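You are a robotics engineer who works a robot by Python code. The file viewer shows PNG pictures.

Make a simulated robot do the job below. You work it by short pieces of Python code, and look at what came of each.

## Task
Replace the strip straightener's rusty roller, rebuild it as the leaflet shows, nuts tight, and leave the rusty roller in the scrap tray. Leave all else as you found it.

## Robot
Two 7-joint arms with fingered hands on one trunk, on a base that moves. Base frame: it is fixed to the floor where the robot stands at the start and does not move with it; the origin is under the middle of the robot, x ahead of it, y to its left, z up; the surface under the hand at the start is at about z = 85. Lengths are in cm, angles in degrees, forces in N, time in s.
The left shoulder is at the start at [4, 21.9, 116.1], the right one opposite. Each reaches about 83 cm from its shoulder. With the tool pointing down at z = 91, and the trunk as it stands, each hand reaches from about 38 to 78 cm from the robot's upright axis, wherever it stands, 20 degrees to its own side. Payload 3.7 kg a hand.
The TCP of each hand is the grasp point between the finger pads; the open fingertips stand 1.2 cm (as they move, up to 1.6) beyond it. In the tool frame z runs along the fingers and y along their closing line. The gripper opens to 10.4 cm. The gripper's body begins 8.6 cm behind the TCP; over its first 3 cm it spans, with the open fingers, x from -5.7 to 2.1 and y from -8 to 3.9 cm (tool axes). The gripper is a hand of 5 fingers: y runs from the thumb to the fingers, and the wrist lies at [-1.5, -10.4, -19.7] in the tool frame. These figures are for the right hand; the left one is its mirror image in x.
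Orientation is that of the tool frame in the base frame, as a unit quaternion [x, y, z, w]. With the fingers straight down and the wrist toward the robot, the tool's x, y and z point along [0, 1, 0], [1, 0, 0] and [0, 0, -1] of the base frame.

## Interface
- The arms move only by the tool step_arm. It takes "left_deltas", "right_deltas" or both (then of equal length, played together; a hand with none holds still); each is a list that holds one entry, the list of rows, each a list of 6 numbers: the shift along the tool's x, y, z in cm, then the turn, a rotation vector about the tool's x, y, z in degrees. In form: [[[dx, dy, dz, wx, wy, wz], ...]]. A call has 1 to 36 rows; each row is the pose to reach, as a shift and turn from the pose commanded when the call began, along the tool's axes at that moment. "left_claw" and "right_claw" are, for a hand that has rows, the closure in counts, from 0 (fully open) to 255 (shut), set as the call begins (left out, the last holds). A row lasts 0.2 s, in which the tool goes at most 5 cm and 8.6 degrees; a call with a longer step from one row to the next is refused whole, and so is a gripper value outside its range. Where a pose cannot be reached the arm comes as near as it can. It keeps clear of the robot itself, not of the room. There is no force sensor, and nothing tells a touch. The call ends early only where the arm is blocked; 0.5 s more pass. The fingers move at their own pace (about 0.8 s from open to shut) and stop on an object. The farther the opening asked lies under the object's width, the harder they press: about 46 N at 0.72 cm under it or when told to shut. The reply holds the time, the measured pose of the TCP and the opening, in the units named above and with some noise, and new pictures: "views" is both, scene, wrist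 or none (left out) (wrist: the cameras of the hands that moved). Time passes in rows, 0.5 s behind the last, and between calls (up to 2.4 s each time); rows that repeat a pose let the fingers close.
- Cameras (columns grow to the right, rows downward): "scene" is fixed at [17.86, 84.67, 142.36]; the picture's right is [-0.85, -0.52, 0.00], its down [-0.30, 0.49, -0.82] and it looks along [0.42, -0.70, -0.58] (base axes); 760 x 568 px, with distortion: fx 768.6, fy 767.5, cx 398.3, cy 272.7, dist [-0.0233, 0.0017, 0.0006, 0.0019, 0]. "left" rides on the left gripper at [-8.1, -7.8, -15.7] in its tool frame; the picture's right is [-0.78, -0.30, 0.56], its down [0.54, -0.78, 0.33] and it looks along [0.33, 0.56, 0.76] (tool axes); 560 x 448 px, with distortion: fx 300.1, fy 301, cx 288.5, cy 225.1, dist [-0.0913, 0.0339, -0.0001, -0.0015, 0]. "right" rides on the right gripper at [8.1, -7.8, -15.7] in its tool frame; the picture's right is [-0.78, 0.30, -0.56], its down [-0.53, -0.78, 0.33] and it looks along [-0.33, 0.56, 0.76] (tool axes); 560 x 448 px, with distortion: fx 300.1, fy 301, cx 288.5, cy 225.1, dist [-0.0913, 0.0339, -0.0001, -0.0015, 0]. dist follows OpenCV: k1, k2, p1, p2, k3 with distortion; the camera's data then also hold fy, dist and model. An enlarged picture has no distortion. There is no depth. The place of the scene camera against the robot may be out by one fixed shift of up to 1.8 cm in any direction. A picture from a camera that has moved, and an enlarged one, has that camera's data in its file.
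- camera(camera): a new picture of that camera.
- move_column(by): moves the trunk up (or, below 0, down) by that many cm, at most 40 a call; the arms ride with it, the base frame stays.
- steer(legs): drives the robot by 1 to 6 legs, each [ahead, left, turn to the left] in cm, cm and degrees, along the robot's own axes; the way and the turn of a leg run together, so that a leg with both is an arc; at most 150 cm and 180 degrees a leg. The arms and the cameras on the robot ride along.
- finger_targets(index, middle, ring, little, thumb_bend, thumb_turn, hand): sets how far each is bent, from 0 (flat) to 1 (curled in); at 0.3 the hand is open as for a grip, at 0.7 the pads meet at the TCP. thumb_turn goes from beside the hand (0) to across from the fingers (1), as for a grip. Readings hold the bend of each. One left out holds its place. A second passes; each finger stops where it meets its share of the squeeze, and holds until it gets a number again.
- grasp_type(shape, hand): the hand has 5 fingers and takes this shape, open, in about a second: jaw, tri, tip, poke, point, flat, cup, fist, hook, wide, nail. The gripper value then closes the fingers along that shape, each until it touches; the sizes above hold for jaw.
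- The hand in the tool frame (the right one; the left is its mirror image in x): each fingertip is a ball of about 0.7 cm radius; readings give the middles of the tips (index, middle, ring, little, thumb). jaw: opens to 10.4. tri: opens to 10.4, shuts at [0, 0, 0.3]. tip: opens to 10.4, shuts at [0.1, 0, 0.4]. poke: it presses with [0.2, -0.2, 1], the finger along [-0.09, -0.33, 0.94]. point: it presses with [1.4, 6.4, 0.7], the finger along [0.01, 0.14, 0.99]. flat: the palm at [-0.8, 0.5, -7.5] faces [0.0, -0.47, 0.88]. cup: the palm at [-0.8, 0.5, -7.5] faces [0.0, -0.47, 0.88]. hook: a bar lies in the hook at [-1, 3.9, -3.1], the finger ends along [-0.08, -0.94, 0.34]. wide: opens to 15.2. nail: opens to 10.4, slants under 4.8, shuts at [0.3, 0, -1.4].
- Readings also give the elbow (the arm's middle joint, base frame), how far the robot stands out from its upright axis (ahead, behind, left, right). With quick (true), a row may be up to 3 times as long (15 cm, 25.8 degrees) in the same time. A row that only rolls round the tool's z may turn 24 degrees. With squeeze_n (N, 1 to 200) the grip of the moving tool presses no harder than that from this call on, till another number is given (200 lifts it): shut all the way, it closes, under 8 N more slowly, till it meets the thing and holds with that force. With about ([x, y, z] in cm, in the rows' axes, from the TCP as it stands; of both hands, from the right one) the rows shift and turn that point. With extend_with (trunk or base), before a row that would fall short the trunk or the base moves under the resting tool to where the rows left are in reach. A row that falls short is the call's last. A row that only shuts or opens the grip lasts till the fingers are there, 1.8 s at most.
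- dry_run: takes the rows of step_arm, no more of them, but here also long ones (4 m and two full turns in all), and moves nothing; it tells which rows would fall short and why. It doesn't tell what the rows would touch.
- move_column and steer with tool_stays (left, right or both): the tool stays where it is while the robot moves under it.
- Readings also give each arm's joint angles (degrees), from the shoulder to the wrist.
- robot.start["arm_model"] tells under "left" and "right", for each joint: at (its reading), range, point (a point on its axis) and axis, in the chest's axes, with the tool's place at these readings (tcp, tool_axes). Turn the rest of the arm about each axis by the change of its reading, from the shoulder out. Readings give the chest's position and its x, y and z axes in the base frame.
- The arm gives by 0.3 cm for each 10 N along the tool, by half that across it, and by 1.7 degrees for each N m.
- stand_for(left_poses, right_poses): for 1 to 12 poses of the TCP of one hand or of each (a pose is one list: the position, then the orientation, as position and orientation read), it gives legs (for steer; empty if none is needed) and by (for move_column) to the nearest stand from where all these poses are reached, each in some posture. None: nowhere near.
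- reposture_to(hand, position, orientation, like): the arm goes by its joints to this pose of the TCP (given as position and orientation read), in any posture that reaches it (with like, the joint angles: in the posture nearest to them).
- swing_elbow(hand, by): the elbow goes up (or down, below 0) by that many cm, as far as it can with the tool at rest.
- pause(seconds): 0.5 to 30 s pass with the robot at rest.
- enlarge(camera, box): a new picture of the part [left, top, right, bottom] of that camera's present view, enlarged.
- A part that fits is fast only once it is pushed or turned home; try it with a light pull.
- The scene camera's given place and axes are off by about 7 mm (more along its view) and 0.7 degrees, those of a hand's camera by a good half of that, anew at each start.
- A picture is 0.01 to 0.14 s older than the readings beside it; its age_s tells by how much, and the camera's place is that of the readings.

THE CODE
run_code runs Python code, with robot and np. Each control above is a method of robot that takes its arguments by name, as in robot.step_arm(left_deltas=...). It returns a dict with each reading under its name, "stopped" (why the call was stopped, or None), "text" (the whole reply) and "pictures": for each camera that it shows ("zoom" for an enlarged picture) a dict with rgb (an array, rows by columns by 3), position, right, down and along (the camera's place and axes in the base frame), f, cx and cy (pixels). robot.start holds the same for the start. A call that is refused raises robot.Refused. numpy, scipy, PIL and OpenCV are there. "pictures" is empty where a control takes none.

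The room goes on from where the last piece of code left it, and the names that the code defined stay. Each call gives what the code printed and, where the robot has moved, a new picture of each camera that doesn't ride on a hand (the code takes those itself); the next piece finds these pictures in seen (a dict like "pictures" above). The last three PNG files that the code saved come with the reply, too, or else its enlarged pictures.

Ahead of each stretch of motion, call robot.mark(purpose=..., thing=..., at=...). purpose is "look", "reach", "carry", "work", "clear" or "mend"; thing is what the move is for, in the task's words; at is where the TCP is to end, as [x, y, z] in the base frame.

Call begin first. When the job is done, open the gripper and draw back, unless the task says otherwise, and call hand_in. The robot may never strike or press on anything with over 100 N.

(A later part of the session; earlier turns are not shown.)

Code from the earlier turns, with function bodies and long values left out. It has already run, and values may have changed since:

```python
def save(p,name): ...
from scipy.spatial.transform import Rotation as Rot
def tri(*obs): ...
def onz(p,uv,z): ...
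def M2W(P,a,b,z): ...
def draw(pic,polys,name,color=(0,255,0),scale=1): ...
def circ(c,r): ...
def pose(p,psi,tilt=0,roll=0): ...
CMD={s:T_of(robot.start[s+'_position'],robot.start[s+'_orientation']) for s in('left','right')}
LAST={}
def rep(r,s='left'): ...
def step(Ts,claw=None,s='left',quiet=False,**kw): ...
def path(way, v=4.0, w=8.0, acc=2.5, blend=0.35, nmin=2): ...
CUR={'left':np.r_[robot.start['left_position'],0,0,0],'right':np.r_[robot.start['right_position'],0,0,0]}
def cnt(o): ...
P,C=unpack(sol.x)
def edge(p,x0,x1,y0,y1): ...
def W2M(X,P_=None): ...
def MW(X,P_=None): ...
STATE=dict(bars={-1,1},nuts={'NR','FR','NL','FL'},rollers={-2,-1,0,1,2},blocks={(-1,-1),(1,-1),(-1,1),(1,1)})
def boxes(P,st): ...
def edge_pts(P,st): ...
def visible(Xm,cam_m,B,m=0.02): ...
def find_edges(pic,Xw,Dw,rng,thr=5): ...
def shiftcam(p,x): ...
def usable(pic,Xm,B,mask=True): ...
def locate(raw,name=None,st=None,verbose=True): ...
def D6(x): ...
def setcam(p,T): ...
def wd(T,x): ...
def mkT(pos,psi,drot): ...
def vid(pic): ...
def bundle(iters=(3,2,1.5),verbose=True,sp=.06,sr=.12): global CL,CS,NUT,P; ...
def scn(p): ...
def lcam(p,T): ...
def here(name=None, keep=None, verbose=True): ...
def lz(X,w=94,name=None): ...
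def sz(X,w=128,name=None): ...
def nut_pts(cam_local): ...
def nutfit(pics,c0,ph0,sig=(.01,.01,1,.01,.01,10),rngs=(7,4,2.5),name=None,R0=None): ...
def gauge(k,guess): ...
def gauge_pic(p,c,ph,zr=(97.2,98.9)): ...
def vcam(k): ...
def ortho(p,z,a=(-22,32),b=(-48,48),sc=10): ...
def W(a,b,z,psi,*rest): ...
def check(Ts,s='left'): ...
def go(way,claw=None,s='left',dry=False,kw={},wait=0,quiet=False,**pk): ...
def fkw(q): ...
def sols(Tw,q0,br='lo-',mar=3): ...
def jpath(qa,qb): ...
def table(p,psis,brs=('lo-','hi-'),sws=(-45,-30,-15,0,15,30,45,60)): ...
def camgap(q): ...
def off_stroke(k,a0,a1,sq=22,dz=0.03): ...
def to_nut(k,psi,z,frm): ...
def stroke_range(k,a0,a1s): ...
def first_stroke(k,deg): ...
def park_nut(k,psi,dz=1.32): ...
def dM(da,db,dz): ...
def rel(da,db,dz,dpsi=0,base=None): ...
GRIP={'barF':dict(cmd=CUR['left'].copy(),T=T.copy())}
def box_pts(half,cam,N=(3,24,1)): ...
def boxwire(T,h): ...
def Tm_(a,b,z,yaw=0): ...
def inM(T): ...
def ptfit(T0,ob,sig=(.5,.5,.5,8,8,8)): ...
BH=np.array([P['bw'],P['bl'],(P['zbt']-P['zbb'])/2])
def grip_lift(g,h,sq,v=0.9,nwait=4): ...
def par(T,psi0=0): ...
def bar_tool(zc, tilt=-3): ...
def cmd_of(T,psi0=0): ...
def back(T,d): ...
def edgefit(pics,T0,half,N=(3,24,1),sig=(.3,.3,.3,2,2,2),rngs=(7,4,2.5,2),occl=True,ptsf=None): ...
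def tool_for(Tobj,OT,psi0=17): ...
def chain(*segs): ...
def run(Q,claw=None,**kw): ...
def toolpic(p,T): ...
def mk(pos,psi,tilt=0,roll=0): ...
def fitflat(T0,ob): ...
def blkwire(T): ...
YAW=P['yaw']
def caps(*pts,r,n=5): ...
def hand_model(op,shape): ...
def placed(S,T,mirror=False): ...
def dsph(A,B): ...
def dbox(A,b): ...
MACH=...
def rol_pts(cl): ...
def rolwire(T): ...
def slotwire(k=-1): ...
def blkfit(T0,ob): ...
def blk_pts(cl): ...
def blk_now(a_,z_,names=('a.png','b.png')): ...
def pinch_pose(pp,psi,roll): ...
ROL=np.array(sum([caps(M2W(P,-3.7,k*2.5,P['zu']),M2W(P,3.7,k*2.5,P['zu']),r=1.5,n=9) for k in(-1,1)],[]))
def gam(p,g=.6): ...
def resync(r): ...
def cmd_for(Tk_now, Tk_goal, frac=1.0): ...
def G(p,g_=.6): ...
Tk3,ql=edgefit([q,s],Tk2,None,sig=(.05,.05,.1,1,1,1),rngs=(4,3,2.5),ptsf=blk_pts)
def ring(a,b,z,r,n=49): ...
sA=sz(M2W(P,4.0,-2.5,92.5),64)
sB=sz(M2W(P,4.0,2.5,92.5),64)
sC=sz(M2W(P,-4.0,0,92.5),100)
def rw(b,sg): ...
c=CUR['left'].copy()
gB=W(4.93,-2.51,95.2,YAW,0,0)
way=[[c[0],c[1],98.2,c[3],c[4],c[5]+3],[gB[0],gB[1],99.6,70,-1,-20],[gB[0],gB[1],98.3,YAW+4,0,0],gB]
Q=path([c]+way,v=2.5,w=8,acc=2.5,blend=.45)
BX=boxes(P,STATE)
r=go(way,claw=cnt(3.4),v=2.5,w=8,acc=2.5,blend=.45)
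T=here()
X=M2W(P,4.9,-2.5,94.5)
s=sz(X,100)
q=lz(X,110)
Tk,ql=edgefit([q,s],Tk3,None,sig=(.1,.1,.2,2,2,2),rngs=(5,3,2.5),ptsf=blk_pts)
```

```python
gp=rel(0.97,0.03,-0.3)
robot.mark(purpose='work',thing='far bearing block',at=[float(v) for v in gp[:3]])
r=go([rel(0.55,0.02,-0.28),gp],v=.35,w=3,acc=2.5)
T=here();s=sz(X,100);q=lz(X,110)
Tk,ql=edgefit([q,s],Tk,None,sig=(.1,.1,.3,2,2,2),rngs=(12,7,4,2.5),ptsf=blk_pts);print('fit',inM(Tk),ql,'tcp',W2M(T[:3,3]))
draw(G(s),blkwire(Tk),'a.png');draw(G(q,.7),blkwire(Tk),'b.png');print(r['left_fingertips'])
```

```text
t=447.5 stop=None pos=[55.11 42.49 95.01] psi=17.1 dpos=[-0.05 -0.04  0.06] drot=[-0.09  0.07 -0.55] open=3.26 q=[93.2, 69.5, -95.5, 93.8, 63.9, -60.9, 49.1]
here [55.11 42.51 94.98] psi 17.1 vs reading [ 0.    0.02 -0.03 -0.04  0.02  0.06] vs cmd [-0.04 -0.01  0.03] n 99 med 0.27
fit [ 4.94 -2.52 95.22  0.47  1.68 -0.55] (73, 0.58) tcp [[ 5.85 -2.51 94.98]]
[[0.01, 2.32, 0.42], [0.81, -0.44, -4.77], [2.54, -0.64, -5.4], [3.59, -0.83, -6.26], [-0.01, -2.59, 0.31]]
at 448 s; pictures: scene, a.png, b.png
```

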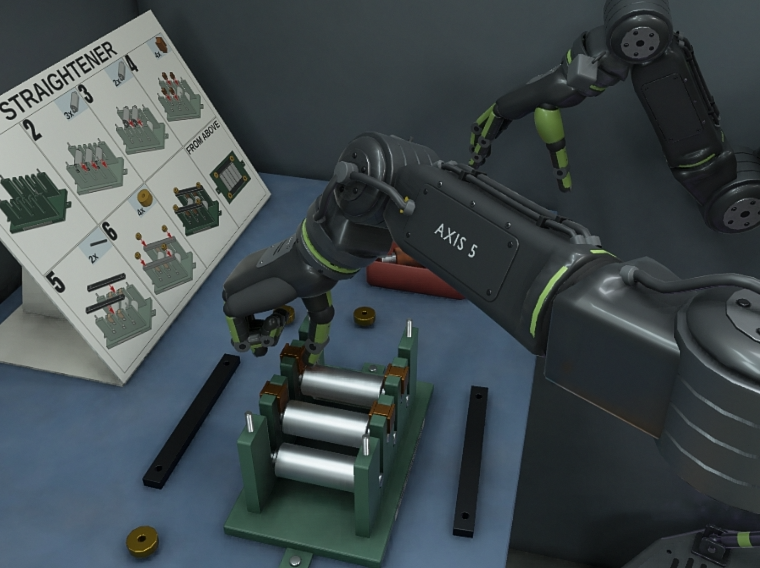

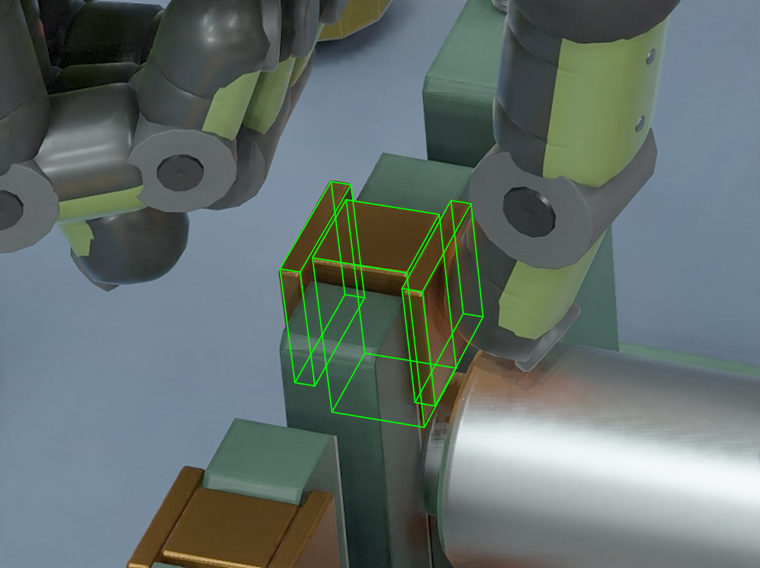

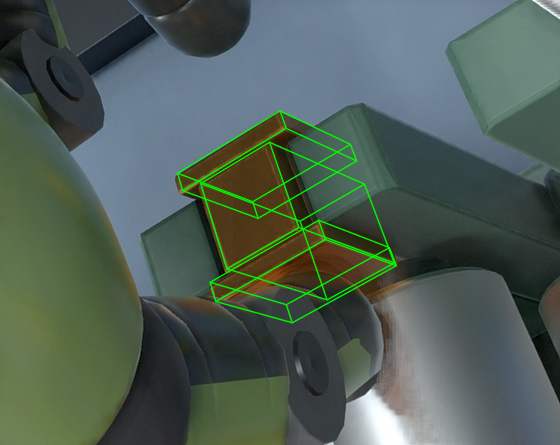

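```python
r=go([rel(0.2,0,0.03)],v=.15,w=3,acc=2.5)
T=here();s=sz(X,100);q=lz(X,110)
Tk,ql=edgefit([q,s],Tk,None,sig=(.1,.1,.3,2,2,2),rngs=(12,7,4,2.5),ptsf=blk_pts);print('fit',inM(Tk),ql,'tcp',W2M(T[:3,3]))
draw(G(s),blkwire(Tk),'a.png');draw(G(q,.7),blkwire(Tk),'b.png');print(r['left_fingertips'])
```

```text
t=448.8 stop=None pos=[55.22 42.55 94.82] psi=17.1 dpos=[-0.13 -0.04 -0.16] drot=[-0.09  0.07 -0.55] open=3.3 q=[93.1, 69.1, -95.5, 93.2, 64.0, -60.7, 48.9]
here [55.29 42.54 94.89] psi 17.2 vs reading [ 0.07 -0.01  0.07 -0.04  0.04  0.08] vs cmd [-0.06 -0.05 -0.09] n 100 med 0.30
fit [ 4.93 -2.51 95.23  0.23 -0.05  0.24] (72, 0.49) tcp [[ 6.02 -2.53 94.89]]
[[0.01, 2.32, 0.42], [0.81, -0.44, -4.77], [2.54, -0.64, -5.4], [3.59, -0.83, -6.26], [-0.01, -2.59, 0.31]]
at 449 s; pictures: scene, a.png, b.png
```

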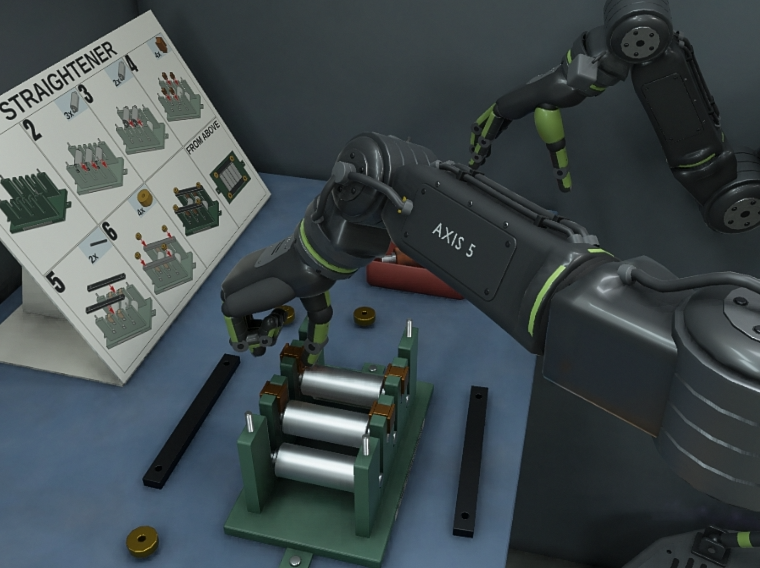

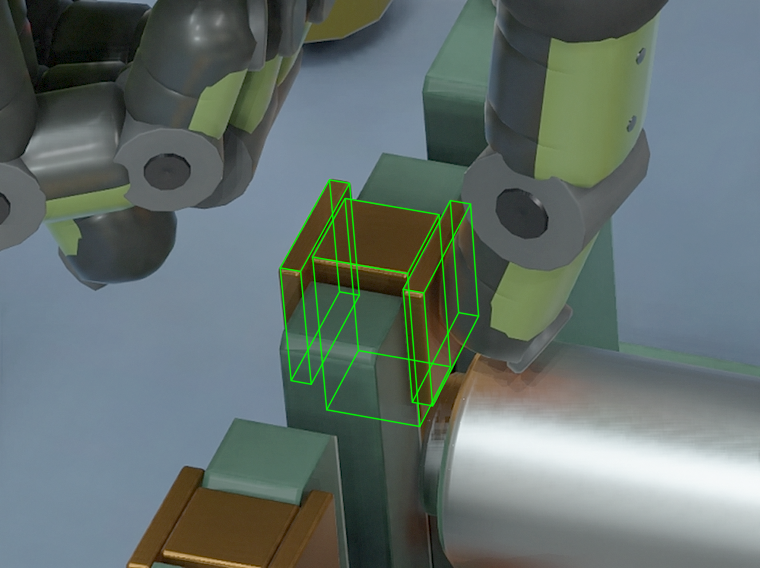

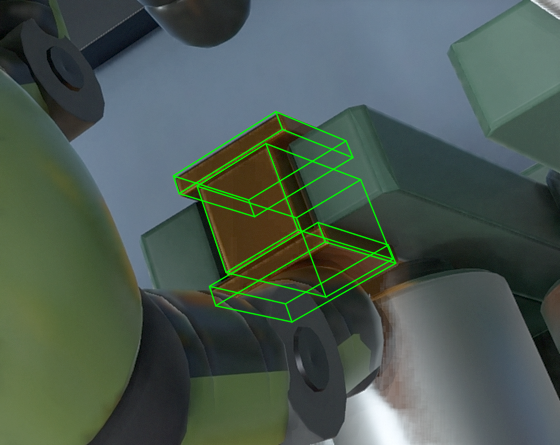

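```python
gp=rel(-1.0,0,0.3)
robot.mark(purpose='clear',thing='far bearing block',at=[float(v) for v in gp[:3]])
r=go([rel(-.35,0,0),gp],v=.4,w=3,acc=2.5)
T=here();s=sz(X,100);q=lz(X,110)
Tk,ql=edgefit([q,s],Tm_(4.91,-2.5,94.92),None,sig=(.1,.1,.3,2,2,2),rngs=(7,4,2.5),ptsf=blk_pts);print('fit',inM(Tk),ql,'tcp',W2M(T[:3,3]))
draw(G(s),blkwire(Tk),'a.png');draw(G(q,.7),blkwire(Tk),'b.png');print(r['left_fingertips'])
```

```text
t=450.2 stop=None pos=[54.38 42.32 95.06] psi=17.1 dpos=[-0.01  0.04 -0.22] drot=[-0.09  0.07 -0.55] open=3.31 q=[95.0, 70.5, -97.3, 95.9, 63.9, -61.2, 50.1]
here [54.4  42.32 95.17] psi 17.1 vs reading [ 0.02  0.    0.11 -0.03  0.05  0.05] vs cmd [ 0.01  0.04 -0.11] n 101 med 0.32
fit [ 4.94 -2.56 94.91 -0.27  0.15 -0.82] (73, 0.58) tcp [[ 5.11 -2.47 95.17]]
[[0.01, 2.32, 0.42], [0.81, -0.44, -4.77], [2.54, -0.64, -5.4], [3.59, -0.83, -6.26], [0.04, -2.39, 0.28]]
at 450 s; pictures: scene, a.png, b.png
```

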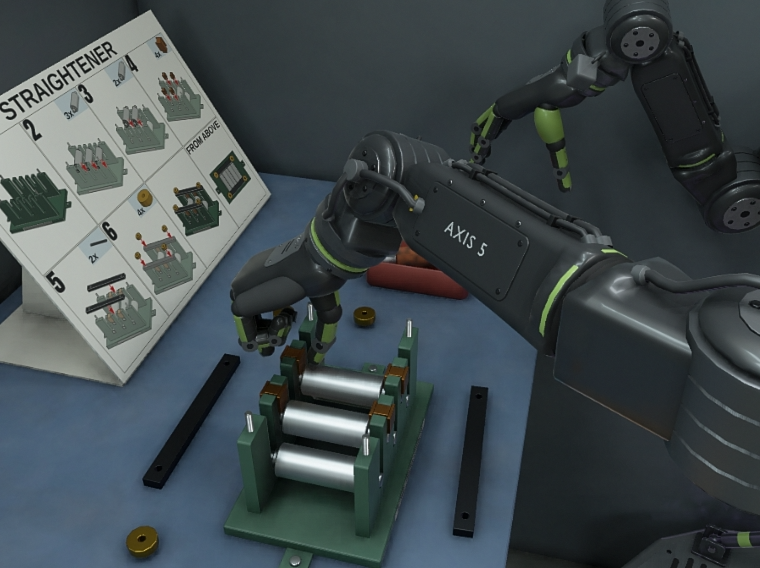

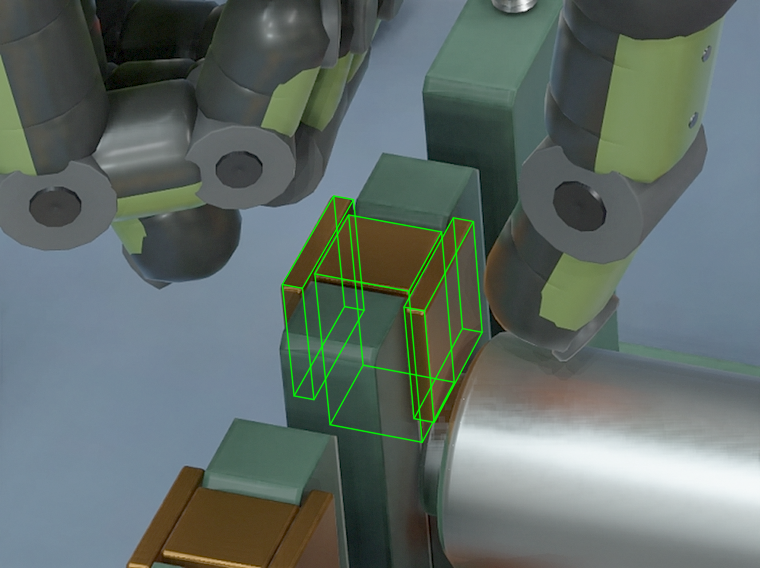

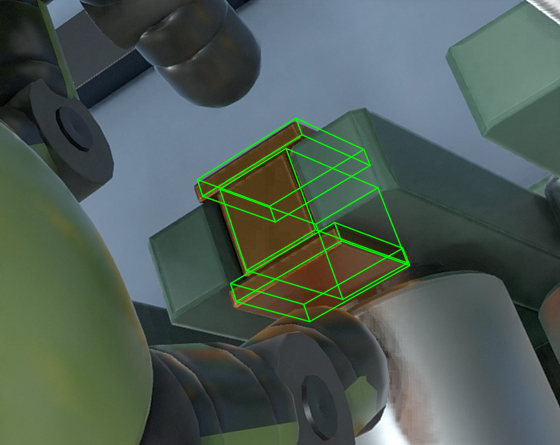

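```python
STATE['blocks'].add((1,-1))
zb_=P['zt']+BH[2]
sF=sz(M2W(P,15.3,-1,85.5),190);sN=sz(M2W(P,-12.4,-3,85.5),215)
draw(G(sF,.5),boxwire(Tm_(15.3,-1,zb_),BH),'a.png');draw(G(sN,.5),boxwire(Tm_(-12.4,-3,zb_,10),BH),'b.png')
full=robot.camera(camera='left')['pictures']['left'];save(full,'c.png')
```

```text
at 450 s; pictures: a.png, b.png, c.png
```

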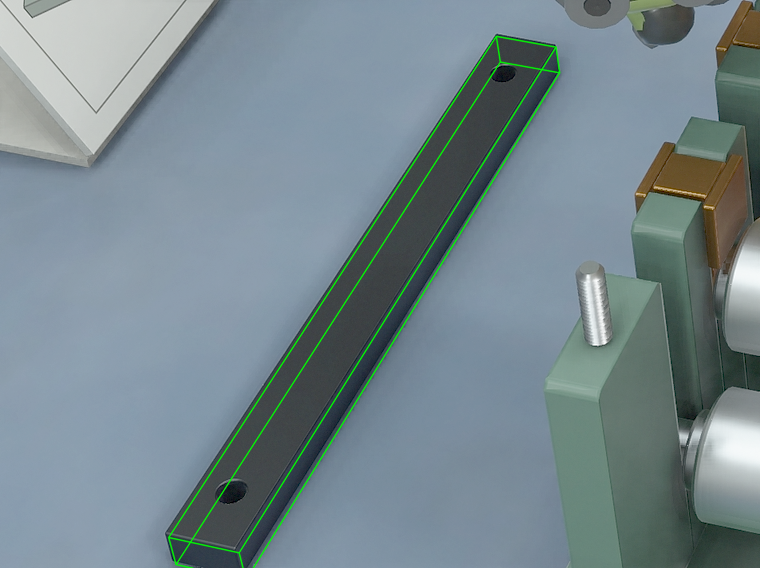

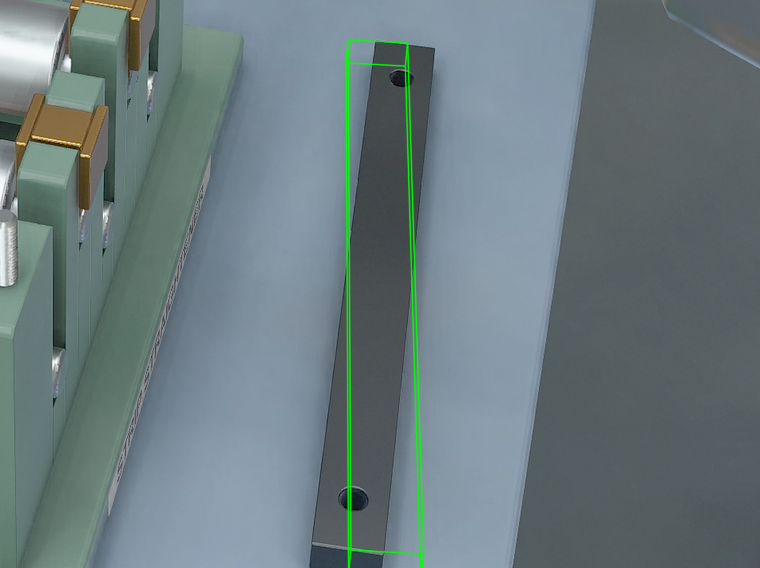

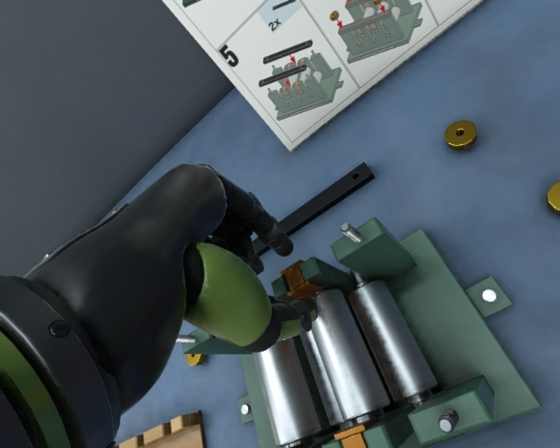

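```python
def bar_from_holes(p,uvR,uvL,z):
    A,B=W2M(onz(p,uvR,z))[0],W2M(onz(p,uvL,z))[0];d=B-A;print('span',np.linalg.norm(d))
    return Tm_(*(A+B)[:2]/2,z-BH[2],np.degrees(np.arctan2(-d[0],d[1])))
zt_=P['zt']+2*BH[2]
TF=bar_from_holes(sF,(504,73),(231,491),zt_);TN=bar_from_holes(sN,(401,78),(353,498),zt_);print(inM(TF),inM(TN))
TF,ql=edgefit([sF],TF,BH,sig=(.2,.2,.005,.01,.01,1),rngs=(3,2));print(inM(TF),ql)
TN,ql=edgefit([sN],TN,BH,sig=(.2,.2,.005,.01,.01,1),rngs=(3,2));print(inM(TN),ql)
m=inM(TF);gF=W(m[0],m[1],86.3,YAW+m[5]+.5,-2,0);print(gF)
c=CUR['left'].copy();up=rel(1.5,0,3.6)
BX=boxes(P,STATE)
def clr(Q,op,shape,extra=()):
    out=[]
    for qq in Q:
        H=placed(hand_model(op,shape),pose(qq[:3],*qq[3:]));d={k:dbox(H,b) for k,b in list(BX.items())+list(enumerate(MACH))+list(extra)};k=min(d,key=d.get);out.append((round(d[k],2),k))
    return out
way=[up,W(14.5,m[1],98,YAW),W(m[0],m[1],88.5,gF[3],-2,0),gF]
Q=path([c]+way,v=3.5,acc=3,blend=.45);print(clr(Q,3.6,'tri'));print(clr([up],10.4,'tri'))
go(way,dry=True,v=3.5,acc=3,blend=.45)
```

```text
span 15.001692725428704
span 14.984891772604835
[15.39 -1.11 85.52  0.    0.   -0.45] [-12.33  -2.98  85.52   0.     0.     4.31]
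[15.4  -1.08 85.52 -0.    0.   -0.34] (80, 0.94)
[-12.33  -2.93  85.52  -0.    -0.     4.29] (55, 0.84)
[np.float64(63.78092364063988), np.float64(46.73614945438323), np.float64(86.35), np.float64(17.79322677577069), -2, 0]
[(np.float64(0.46), ('blk', 1, -1)), (np.float64(1.17), ('blk', 1, -1)), (np.float64(2.56), 1), (np.float64(3.33), ('blk', 1, -1)), (np.float64(5.01), ('blk', 1, -1)), (np.float64(4.78), ('blk', 1, -1)), (np.float64(3.77), ('blk', 1, -1)), (np.float64(3.22), ('blk', 1, 1)), (np.float64(2.09), ('blk', 1, 1)), (np.float64(1.76), ('blk', 1, 1))]
[(np.float64(4.02), ('blk', 1, -1))]
10 every row is in reach
at 450 s; pictures: scene
```

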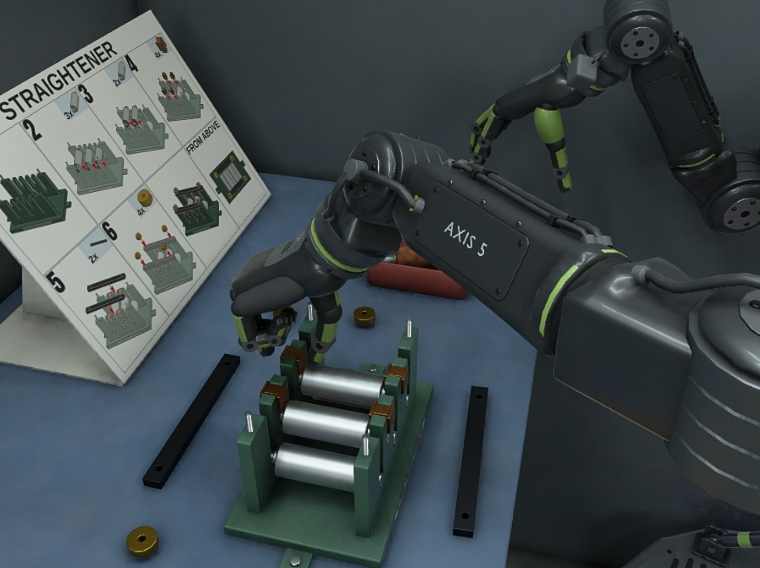

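```python
robot.mark(purpose='reach',thing='far bar',at=[float(v) for v in M2W(P,m[0],m[1],86.25)])
r=go([rel(.2,0,2.2),rel(3,.5,3.8)],v=3,acc=3,blend=.45)
r=robot.grasp_type(shape='tri',hand='left');LAST['r']=r
gF=W(m[0]+.08,m[1],86.5,YAW+m[5]+.55,-2,0)
r=go([W(14.8,m[1],97.5,YAW),W(m[0]+.08,m[1],89,gF[3],-2,0),gF],claw=cnt(3.4),v=3,acc=3,blend=.45)
T=here();X=TF[:3,3];s=sz(X,120);q=lz(X,130)
print(r['left_fingertips']);print('tips',W2M(np.array(r['left_fingertips'])@T[:3,:3].T+T[:3,3]))
draw(G(s),boxwire(TF,BH),'a.png');draw(G(q,.6),boxwire(TF,BH),'b.png');0
```

```text
t=451.7 stop=None pos=[57.17 43.71 99.14] psi=17.1 dpos=[0.07 0.04 0.06] drot=[-0.09  0.07 -0.55] open=3.34 q=[97.7, 66.4, -94.2, 86.7, 69.0, -64.2, 42.3]
t=454.9 stop=None pos=[63.93 46.56 86.43] psi=17.2 dpos=[ 0.07 -0.2  -0.12] drot=[-0.07  0.1  -0.6 ] open=3.43 q=[83.9, 54.0, -99.1, 61.6, 70.3, -42.1, 37.4]
here [64.   46.67 86.44] psi 17.3 vs reading [ 0.07  0.11  0.01 -0.04  0.01  0.03] vs cmd [ 0.14 -0.09 -0.11] n 26 med 0.19
[[-0.91, 2.4, 0.43], [0.85, 2.42, 0.43], [2.54, -0.64, -5.4], [3.59, -0.83, -6.26], [-0.09, -2.58, 0.32]]
tips [[17.98 -2.16 86.09]
 [18.01 -0.4  86.09]
 [14.77  1.32 91.81]
 [14.56  2.37 92.67]
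 [13.   -1.31 86.04]]
at 455 s; pictures: scene, a.png, b.png
```

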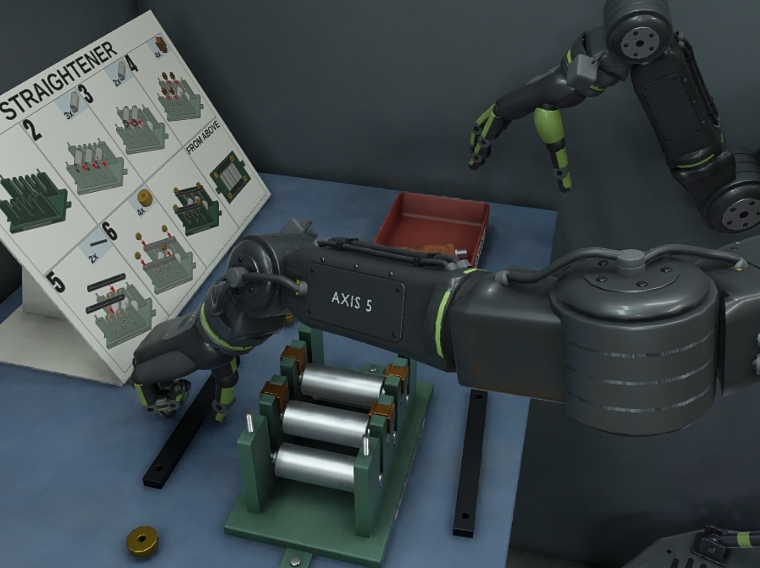

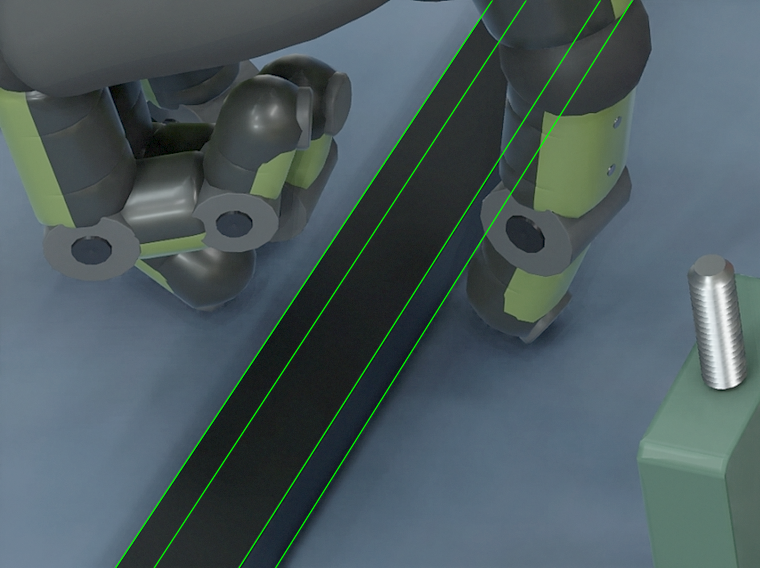

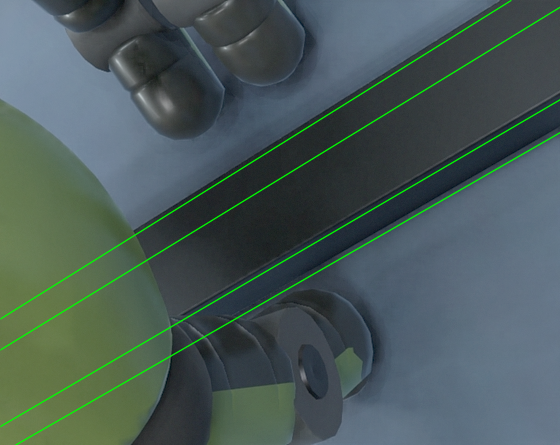

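```python
r=go([rel(-.08,.18,-.27)],v=.3)
r=step([CMD['left']],cnt(0.9),squeeze_n=25)
T=here();s=sz(X,200);q=lz(X,130)
print(r['left_fingertips']);print('tips',W2M(np.array(r['left_fingertips'])@T[:3,:3].T+T[:3,3]))
TF2,ql=edgefit([s],TF,BH,sig=(.2,.2,.005,.01,.01,2),rngs=(5,3,2));print(inM(TF2),ql)
draw(G(s),boxwire(TF2,BH),'a.png');draw(G(q,.6),boxwire(TF2,BH),'b.png');0
```

```text
t=455.9 stop=None pos=[63.71 46.82 86.27] psi=17.4 dpos=[-0.02 -0.09 -0.01] drot=[-0.1   0.26 -0.44] open=3.43 q=[83.7, 54.1, -99.0, 61.5, 70.5, -41.9, 37.2]
t=457.0 stop=None pos=[63.67 46.85 86.2 ] psi=17.3 dpos=[-0.06 -0.06 -0.08] drot=[-0.03  0.35 -0.5 ] open=1.56 q=[83.6, 54.1, -99.0, 61.5, 70.4, -41.8, 37.2]
here [63.76 46.86 86.2 ] psi 17.4 vs reading [ 0.09  0.01 -0.    0.01  0.03  0.09] vs cmd [ 0.03 -0.05 -0.08] n 28 med 0.36
[[-0.74, 1.41, 0.27], [0.8, 1.43, 0.25], [2.48, -0.72, -6.06], [3.64, -0.8, -6.58], [-0.12, -1.29, 0.19]]
tips [[16.82 -1.73 85.96]
 [16.84 -0.19 85.99]
 [14.52  1.49 92.24]
 [14.43  2.65 92.76]
 [14.12 -1.1  85.97]]
[15.56 -1.07 85.52 -0.    0.    0.46] (60, 0.75)
at 457 s; pictures: scene, a.png, b.png
```

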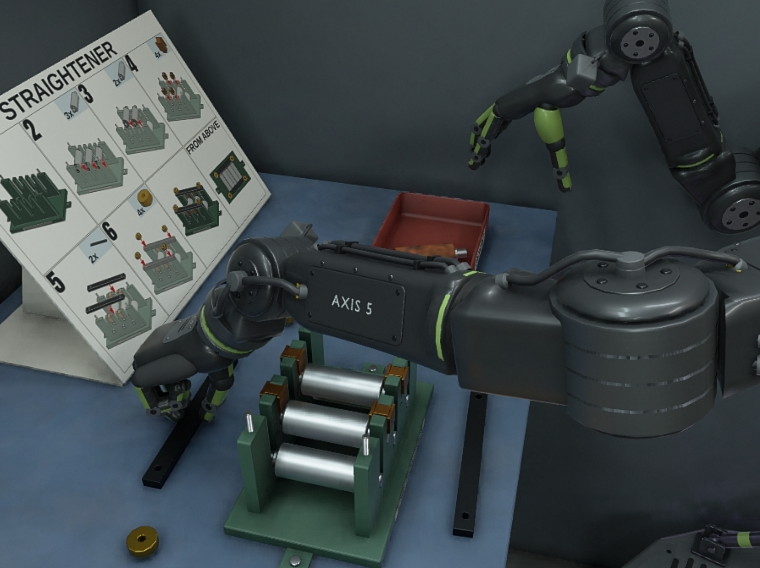

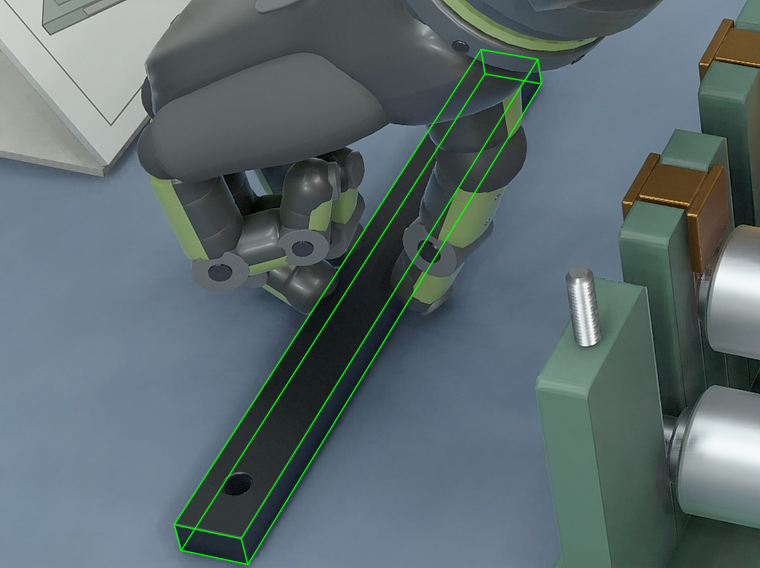

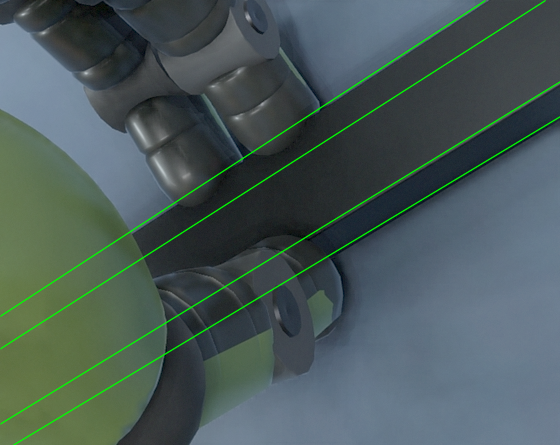

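```python
s=sz(M2W(P,15.5,-1,85.8),64);q=lz(M2W(P,15.5,-1,85.8),94)
save(G(s,.5),'a.png');save(G(q,.5),'b.png')
print({k:v for k,v in r.items() if k not in('pictures','text')})
```

```text
{'stopped': None, 'time_s': 457.0, 'left_position': [63.67, 46.85, 86.2], 'left_orientation': [0.592, 0.805, 0.012, 0.008], 'left_opening': 1.56, 'left_shape': 'tri', 'left_bend': [0.65, 0.65, 0.98, 1.0, 0.64, 1.0], 'left_fingertips': [[-0.74, 1.41, 0.27], [0.8, 1.43, 0.25], [2.48, -0.72, -6.06], [3.64, -0.8, -6.58], [-0.12, -1.29, 0.19]], 'left_joint angles': [83.6, 54.1, -99.0, 61.5, 70.4, -41.8, 37.2], 'left_elbow': [24.11, 46.63, 112.99], 'right_position': [49.13, 3.71, 98.1], 'right_orientation': [0.707, 0.708, -0.001, -0.001], 'right_opening': 10.36, 'right_shape': 'jaw', 'right_bend': [0.3, 0.3, 0.3, 0.3, 0.3, 0.97], 'right_fingertips': [[0.51, 5.79, 0.28], [-1.1, 5.9, 0.46], [-2.77, 5.88, -0.06], [-4.35, 5.76, -1.89], [-0.01, -5.98, 0.22]], 'right_joint angles': [44.3, -16.3, -32.6, 100.9, -10.6, -115.6, 30.3], 'right_elbow': [26.39, -11.96, 95.32], "left joints allow a turn about the tool's z of": [50.0, -70.0], 'trunk travel left (down, up)': [-39.2, 7.9], 'robot x, y, heading': [0.34, -0.27, -0.0], 'stands out': [68.8, 34.8, 53.5, 28.3], 'chest position': [0.22, 0.31, 115.49], 'chest axes': [[1.0, 0.0, -0.0026], [0.0, 1.0, -0.0024], [0.0026, 0.0024, 1.0]]}
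at 457 s; pictures: a.png, b.png
```

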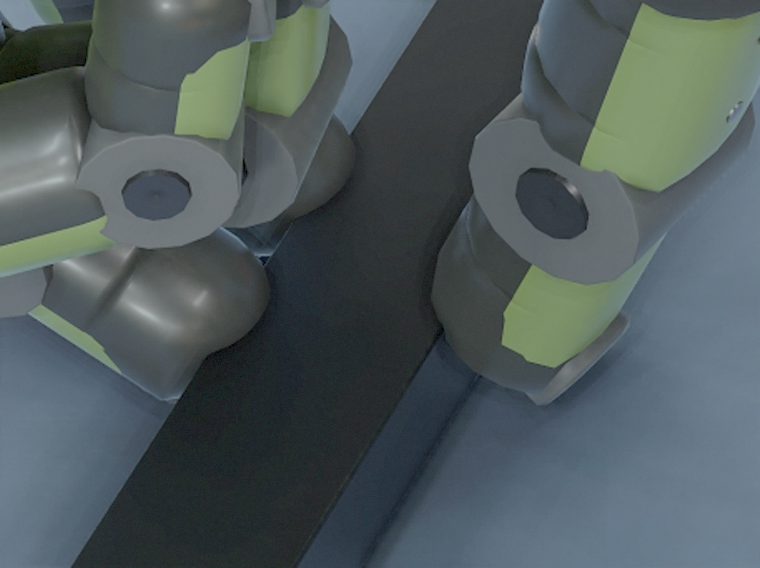

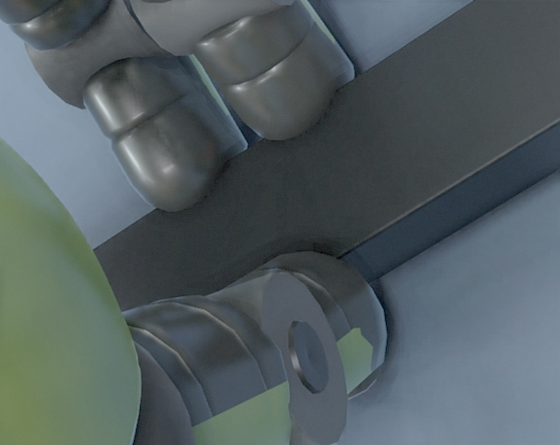

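```python
for nm,us,uq in(('middle',(205,295),(173,165)),('index',(293,158),(283,93)),('thumb',(500,310),(325,312))):
    Xp,e=tri((s,us),(q,uq));print(nm,W2M(Xp),np.round(e,2))
ft=np.array(r['left_fingertips'])@T[:3,:3].T+T[:3,3]
def ball(p,c,r_):
    d=c-p['position'];d/=np.linalg.norm(d);u=np.cross(d,[0,0,1]);u/=np.linalg.norm(u);v=np.cross(d,u);t=np.linspace(0,2*np.pi,33)
    return c+r_*(np.outer(np.cos(t),u)+np.outer(np.sin(t),v))
draw(G(s,.5),[ball(s,ft[i],.7) for i in(0,1,4)]+boxwire(TF2,BH),'a.png');draw(G(q,.5),[ball(q,ft[i],.7) for i in(0,1,4)]+boxwire(TF2,BH),'b.png');0
```

```text
middle [[16.61 -0.16 86.21]] [0.01 0.01]
index [[16.62 -1.81 86.23]] [0.02 0.02]
thumb [[14.39 -1.1  85.64]] [0.07 0.07]
at 457 s; pictures: a.png, b.png
```

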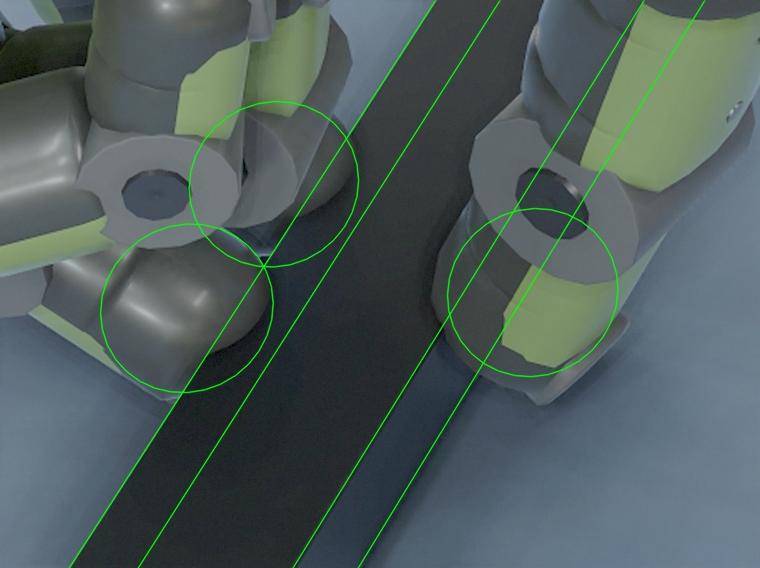

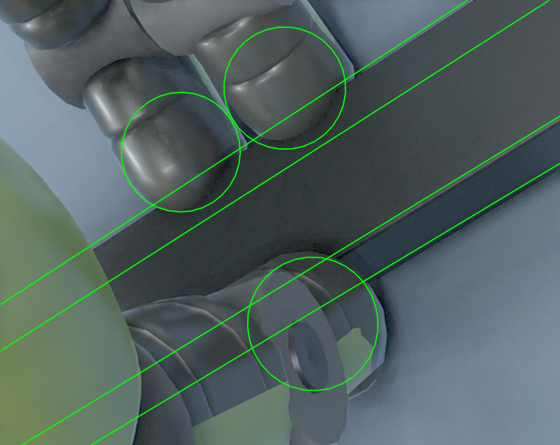

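```python
c=CUR['left'].copy();g2=rel(.08,-.05,-.2);g2[4]=2
robot.mark(purpose='reach',thing='far bar',at=[float(v) for v in g2[:3]])
r=go([g2],claw=cnt(2.3),wait=1,v=.2,w=2.5);print(r['left_fingertips'])
r=step([CMD['left']],cnt(0.9),squeeze_n=25)
T=here();s=sz(M2W(P,15.5,-1,85.8),64);q=lz(M2W(P,15.5,-1,85.8),94)
print(r['left_fingertips']);ft=np.array(r['left_fingertips'])@T[:3,:3].T+T[:3,3];print('tips',W2M(ft))
draw(G(s,.5),[ball(s,ft[i],.7) for i in(0,1,4)]+boxwire(TF2,BH),'a.png');draw(G(q,.5),[ball(q,ft[i],.7) for i in(0,1,4)]+boxwire(TF2,BH),'b.png');0
```

```text
t=458.9 stop=None pos=[64.03 46.74 86.1 ] psi=17.2 dpos=[ 0.21 -0.14  0.02] drot=[-0.52  0.05 -0.59] open=2.3 q=[83.5, 51.3, -97.7, 55.8, 76.8, -45.3, 30.3]
[[-0.92, 1.75, 0.33], [0.77, 1.84, 0.3], [2.35, -0.67, -5.63], [3.61, -0.84, -6.31], [0.07, -1.97, 0.33]]
t=460.0 stop=None pos=[64.04 46.71 86.11] psi=17.2 dpos=[ 0.22 -0.17  0.03] drot=[-0.34 -0.09 -0.59] open=1.42 q=[83.5, 51.3, -97.7, 55.9, 76.6, -45.2, 30.6]
here [64.08 46.75 86.12] psi 17.2 vs reading [ 0.04  0.04  0.01  0.   -0.02 -0.02] vs cmd [ 0.26 -0.14  0.04] n 39 med 0.57
[[-0.93, 1.37, 0.38], [1.0, 1.43, 0.23], [2.52, -0.68, -6.12], [3.57, -0.68, -6.64], [-0.03, -1.3, 0.18]]
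tips [[17.02 -2.13 85.7 ]
 [17.1  -0.2  85.83]
 [15.22  1.37 92.24]
 [15.25  2.42 92.76]
 [14.37 -1.21 85.99]]
at 460 s; pictures: scene, a.png, b.png
```

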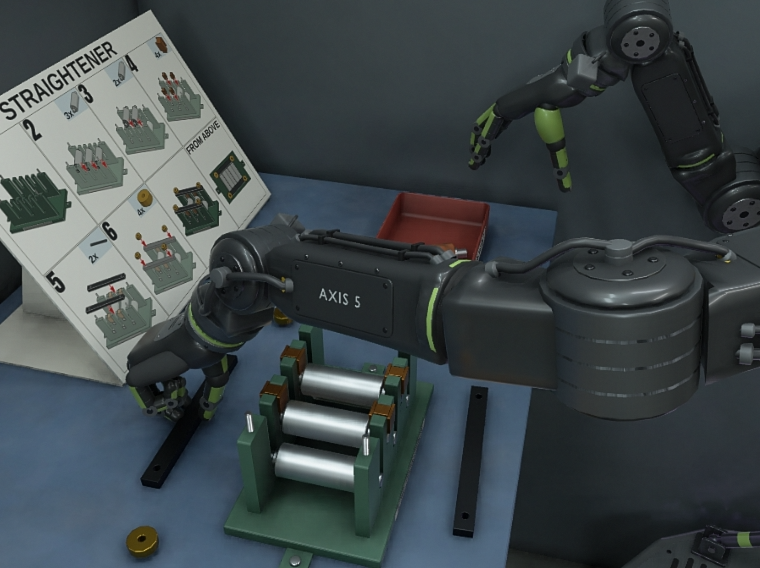

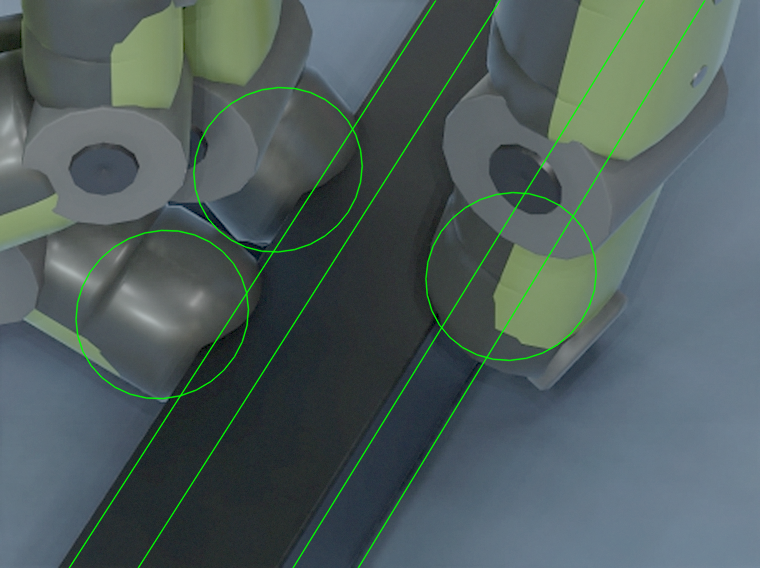

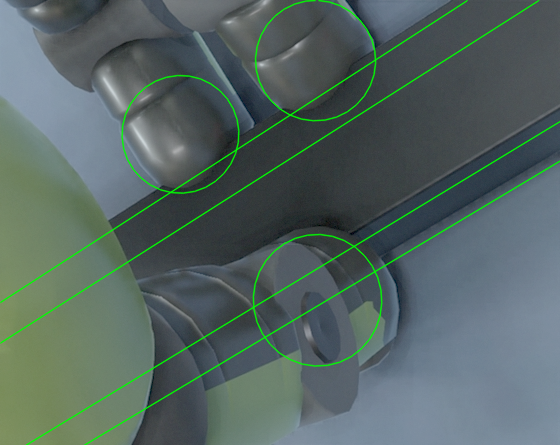

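```python
T_g=T.copy();sg=sz(TF2[:3,3],200);qg=lz(M2W(P,15.6,-5,85.8),200)
TFg,ql=edgefit([sg,qg],TF2,BH,sig=(.2,.2,.02,.1,1,2),rngs=(7,4,2.5,2));print('on table',inM(TFg),ql)
BT=np.linalg.inv(T_g)@TFg;print('bar in tool',BT[:3,3])
robot.mark(purpose='carry',thing='far bar',at=[float(v) for v in M2W(P,4.9,0,95.8)])
r=go([rel(0,0,2.0)],v=.7,acc=2.5)
def bar_now(T0=None,names=('a.png','b.png'),sig=(.15,.15,.2,1.5,3,2),rngs=(9,5,3,2)):
    T=here();T0=T@BT if T0 is None else T0
    s=sz(T0[:3,3],250);q=lz((T0@[0,-4.5,0,1])[:3],220)
    Tb,ql=edgefit([s,q],T0,BH,sig=sig,rngs=rngs);L=np.linalg.inv(T)@Tb
    print('by hand',inM(T0),'\nfit',inM(Tb),ql,'\nin tool',L[:3,3],'moved',(np.linalg.inv(BT)@L)[:3,3],np.degrees(Rot.from_matrix((np.linalg.inv(BT)@L)[:3,:3]).as_rotvec()))
    holes=[circ((Tb@[0,y,BH[2],1])[:3],.34) for y in(-7.5,7.5)]
    draw(G(s,.5),boxwire(Tb,BH)+holes,names[0]);draw(G(q,.5),boxwire(Tb,BH)+holes,names[1]);return T,Tb
T,Tb=bar_now();print(r['left_fingertips'])
```

```text
on table [15.67 -1.07 85.51 -0.05  0.11  0.43] (97, 0.55)
bar in tool [0.12 0.02 0.61]
t=461.4 stop=None pos=[64.09 46.8  87.98] psi=17.2 dpos=[ 0.27 -0.08 -0.1 ] drot=[-0.3   0.17 -0.59] open=1.29 q=[85.4, 52.0, -96.9, 57.0, 76.6, -47.8, 30.1]
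here [64.13 46.76 87.98] psi 17.2 vs reading [ 0.04 -0.04  0.    0.02 -0.03 -0.02] vs cmd [ 0.32 -0.12 -0.1 ] n 46 med 0.32
by hand [15.72 -1.06 87.38  0.09  0.33  0.43] 
fit [15.71 -1.15 87.31 -1.15  2.3  -2.83] (107, 0.64) 
in tool [0.04 0.01 0.68] moved [-0.01 -0.08 -0.07] [-1.22  1.97 -3.27]
[[-1.02, 1.25, 0.42], [0.7, 1.46, 0.3], [2.51, -0.5, -6.53], [3.66, -0.66, -6.95], [-0.03, -1.3, 0.18]]
at 461 s; pictures: scene, a.png, b.png
```

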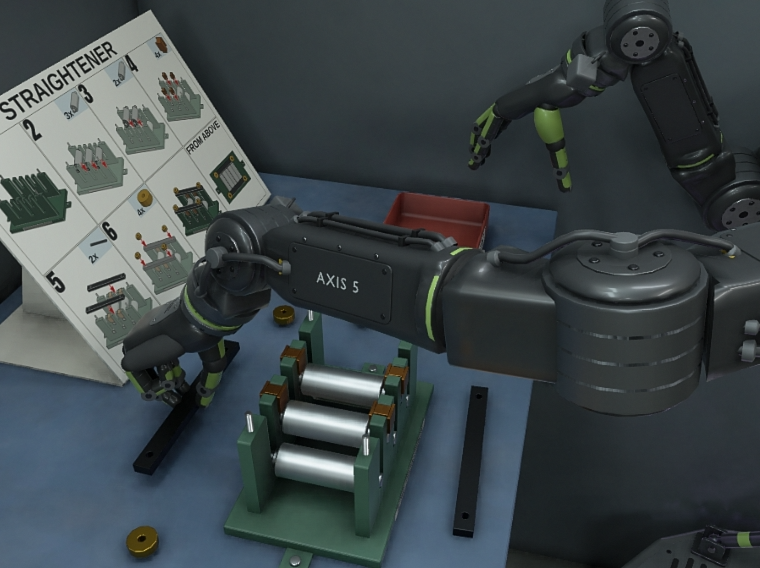

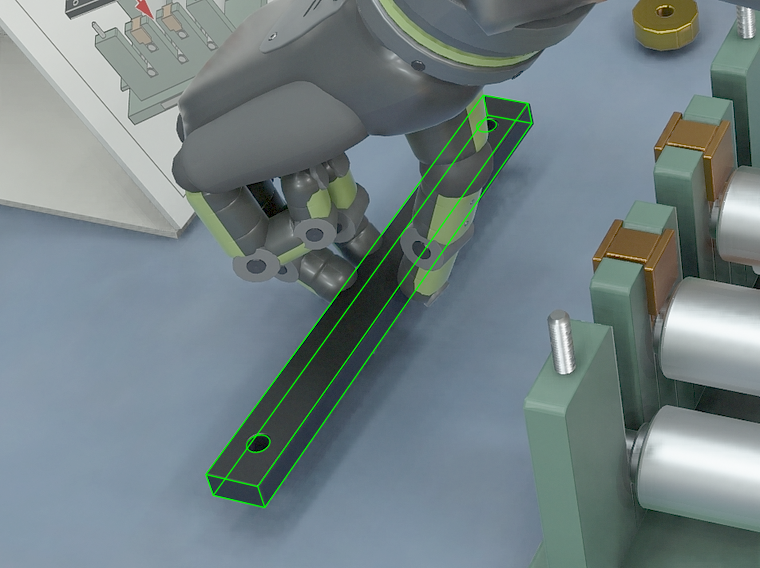

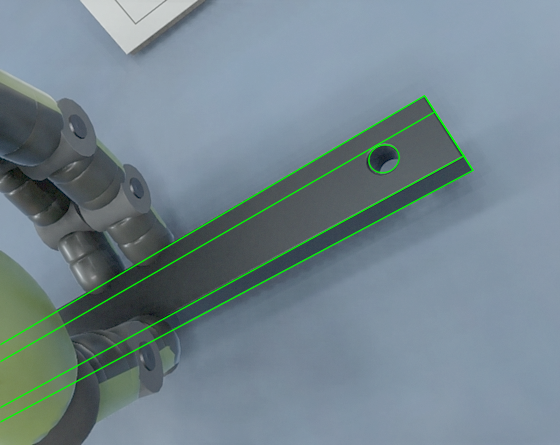

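```python
BT=np.linalg.inv(T)@Tb
r=robot.pause(seconds=1.0);LAST['r']=r;rep(r)
T,Tb=bar_now();print(r['left_fingertips'])
s=sz(Tb[:3,3],64);q=lz(Tb[:3,3],94);save(G(s,.5),'a.png');save(G(q,.5),'b.png')
```

```text
t=462.4 stop=None pos=[64.04 46.85 88.02] psi=17.3 dpos=[ 0.22 -0.03 -0.06] drot=[-0.3   0.17 -0.5 ] open=1.25 q=[85.4, 52.1, -96.9, 57.1, 76.5, -47.8, 30.1]
here [64.07 46.82 88.03] psi 17.3 vs reading [ 0.03 -0.03  0.01  0.03 -0.02 -0.03] vs cmd [ 0.25 -0.06 -0.05] n 45 med 0.36
by hand [15.67 -1.07 87.35 -1.14  2.31 -2.75] 
fit [15.66 -1.09 87.36 -1.09  2.35 -2.32] (104, 0.62) 
in tool [0.03 0.   0.67] moved [-0.   -0.01  0.01] [0.04 0.04 0.43]
[[-1.02, 1.25, 0.42], [0.7, 1.46, 0.3], [2.51, -0.41, -6.59], [3.66, -0.66, -6.95], [-0.11, -1.35, 0.25]]
at 462 s; pictures: scene, a.png, b.png
```

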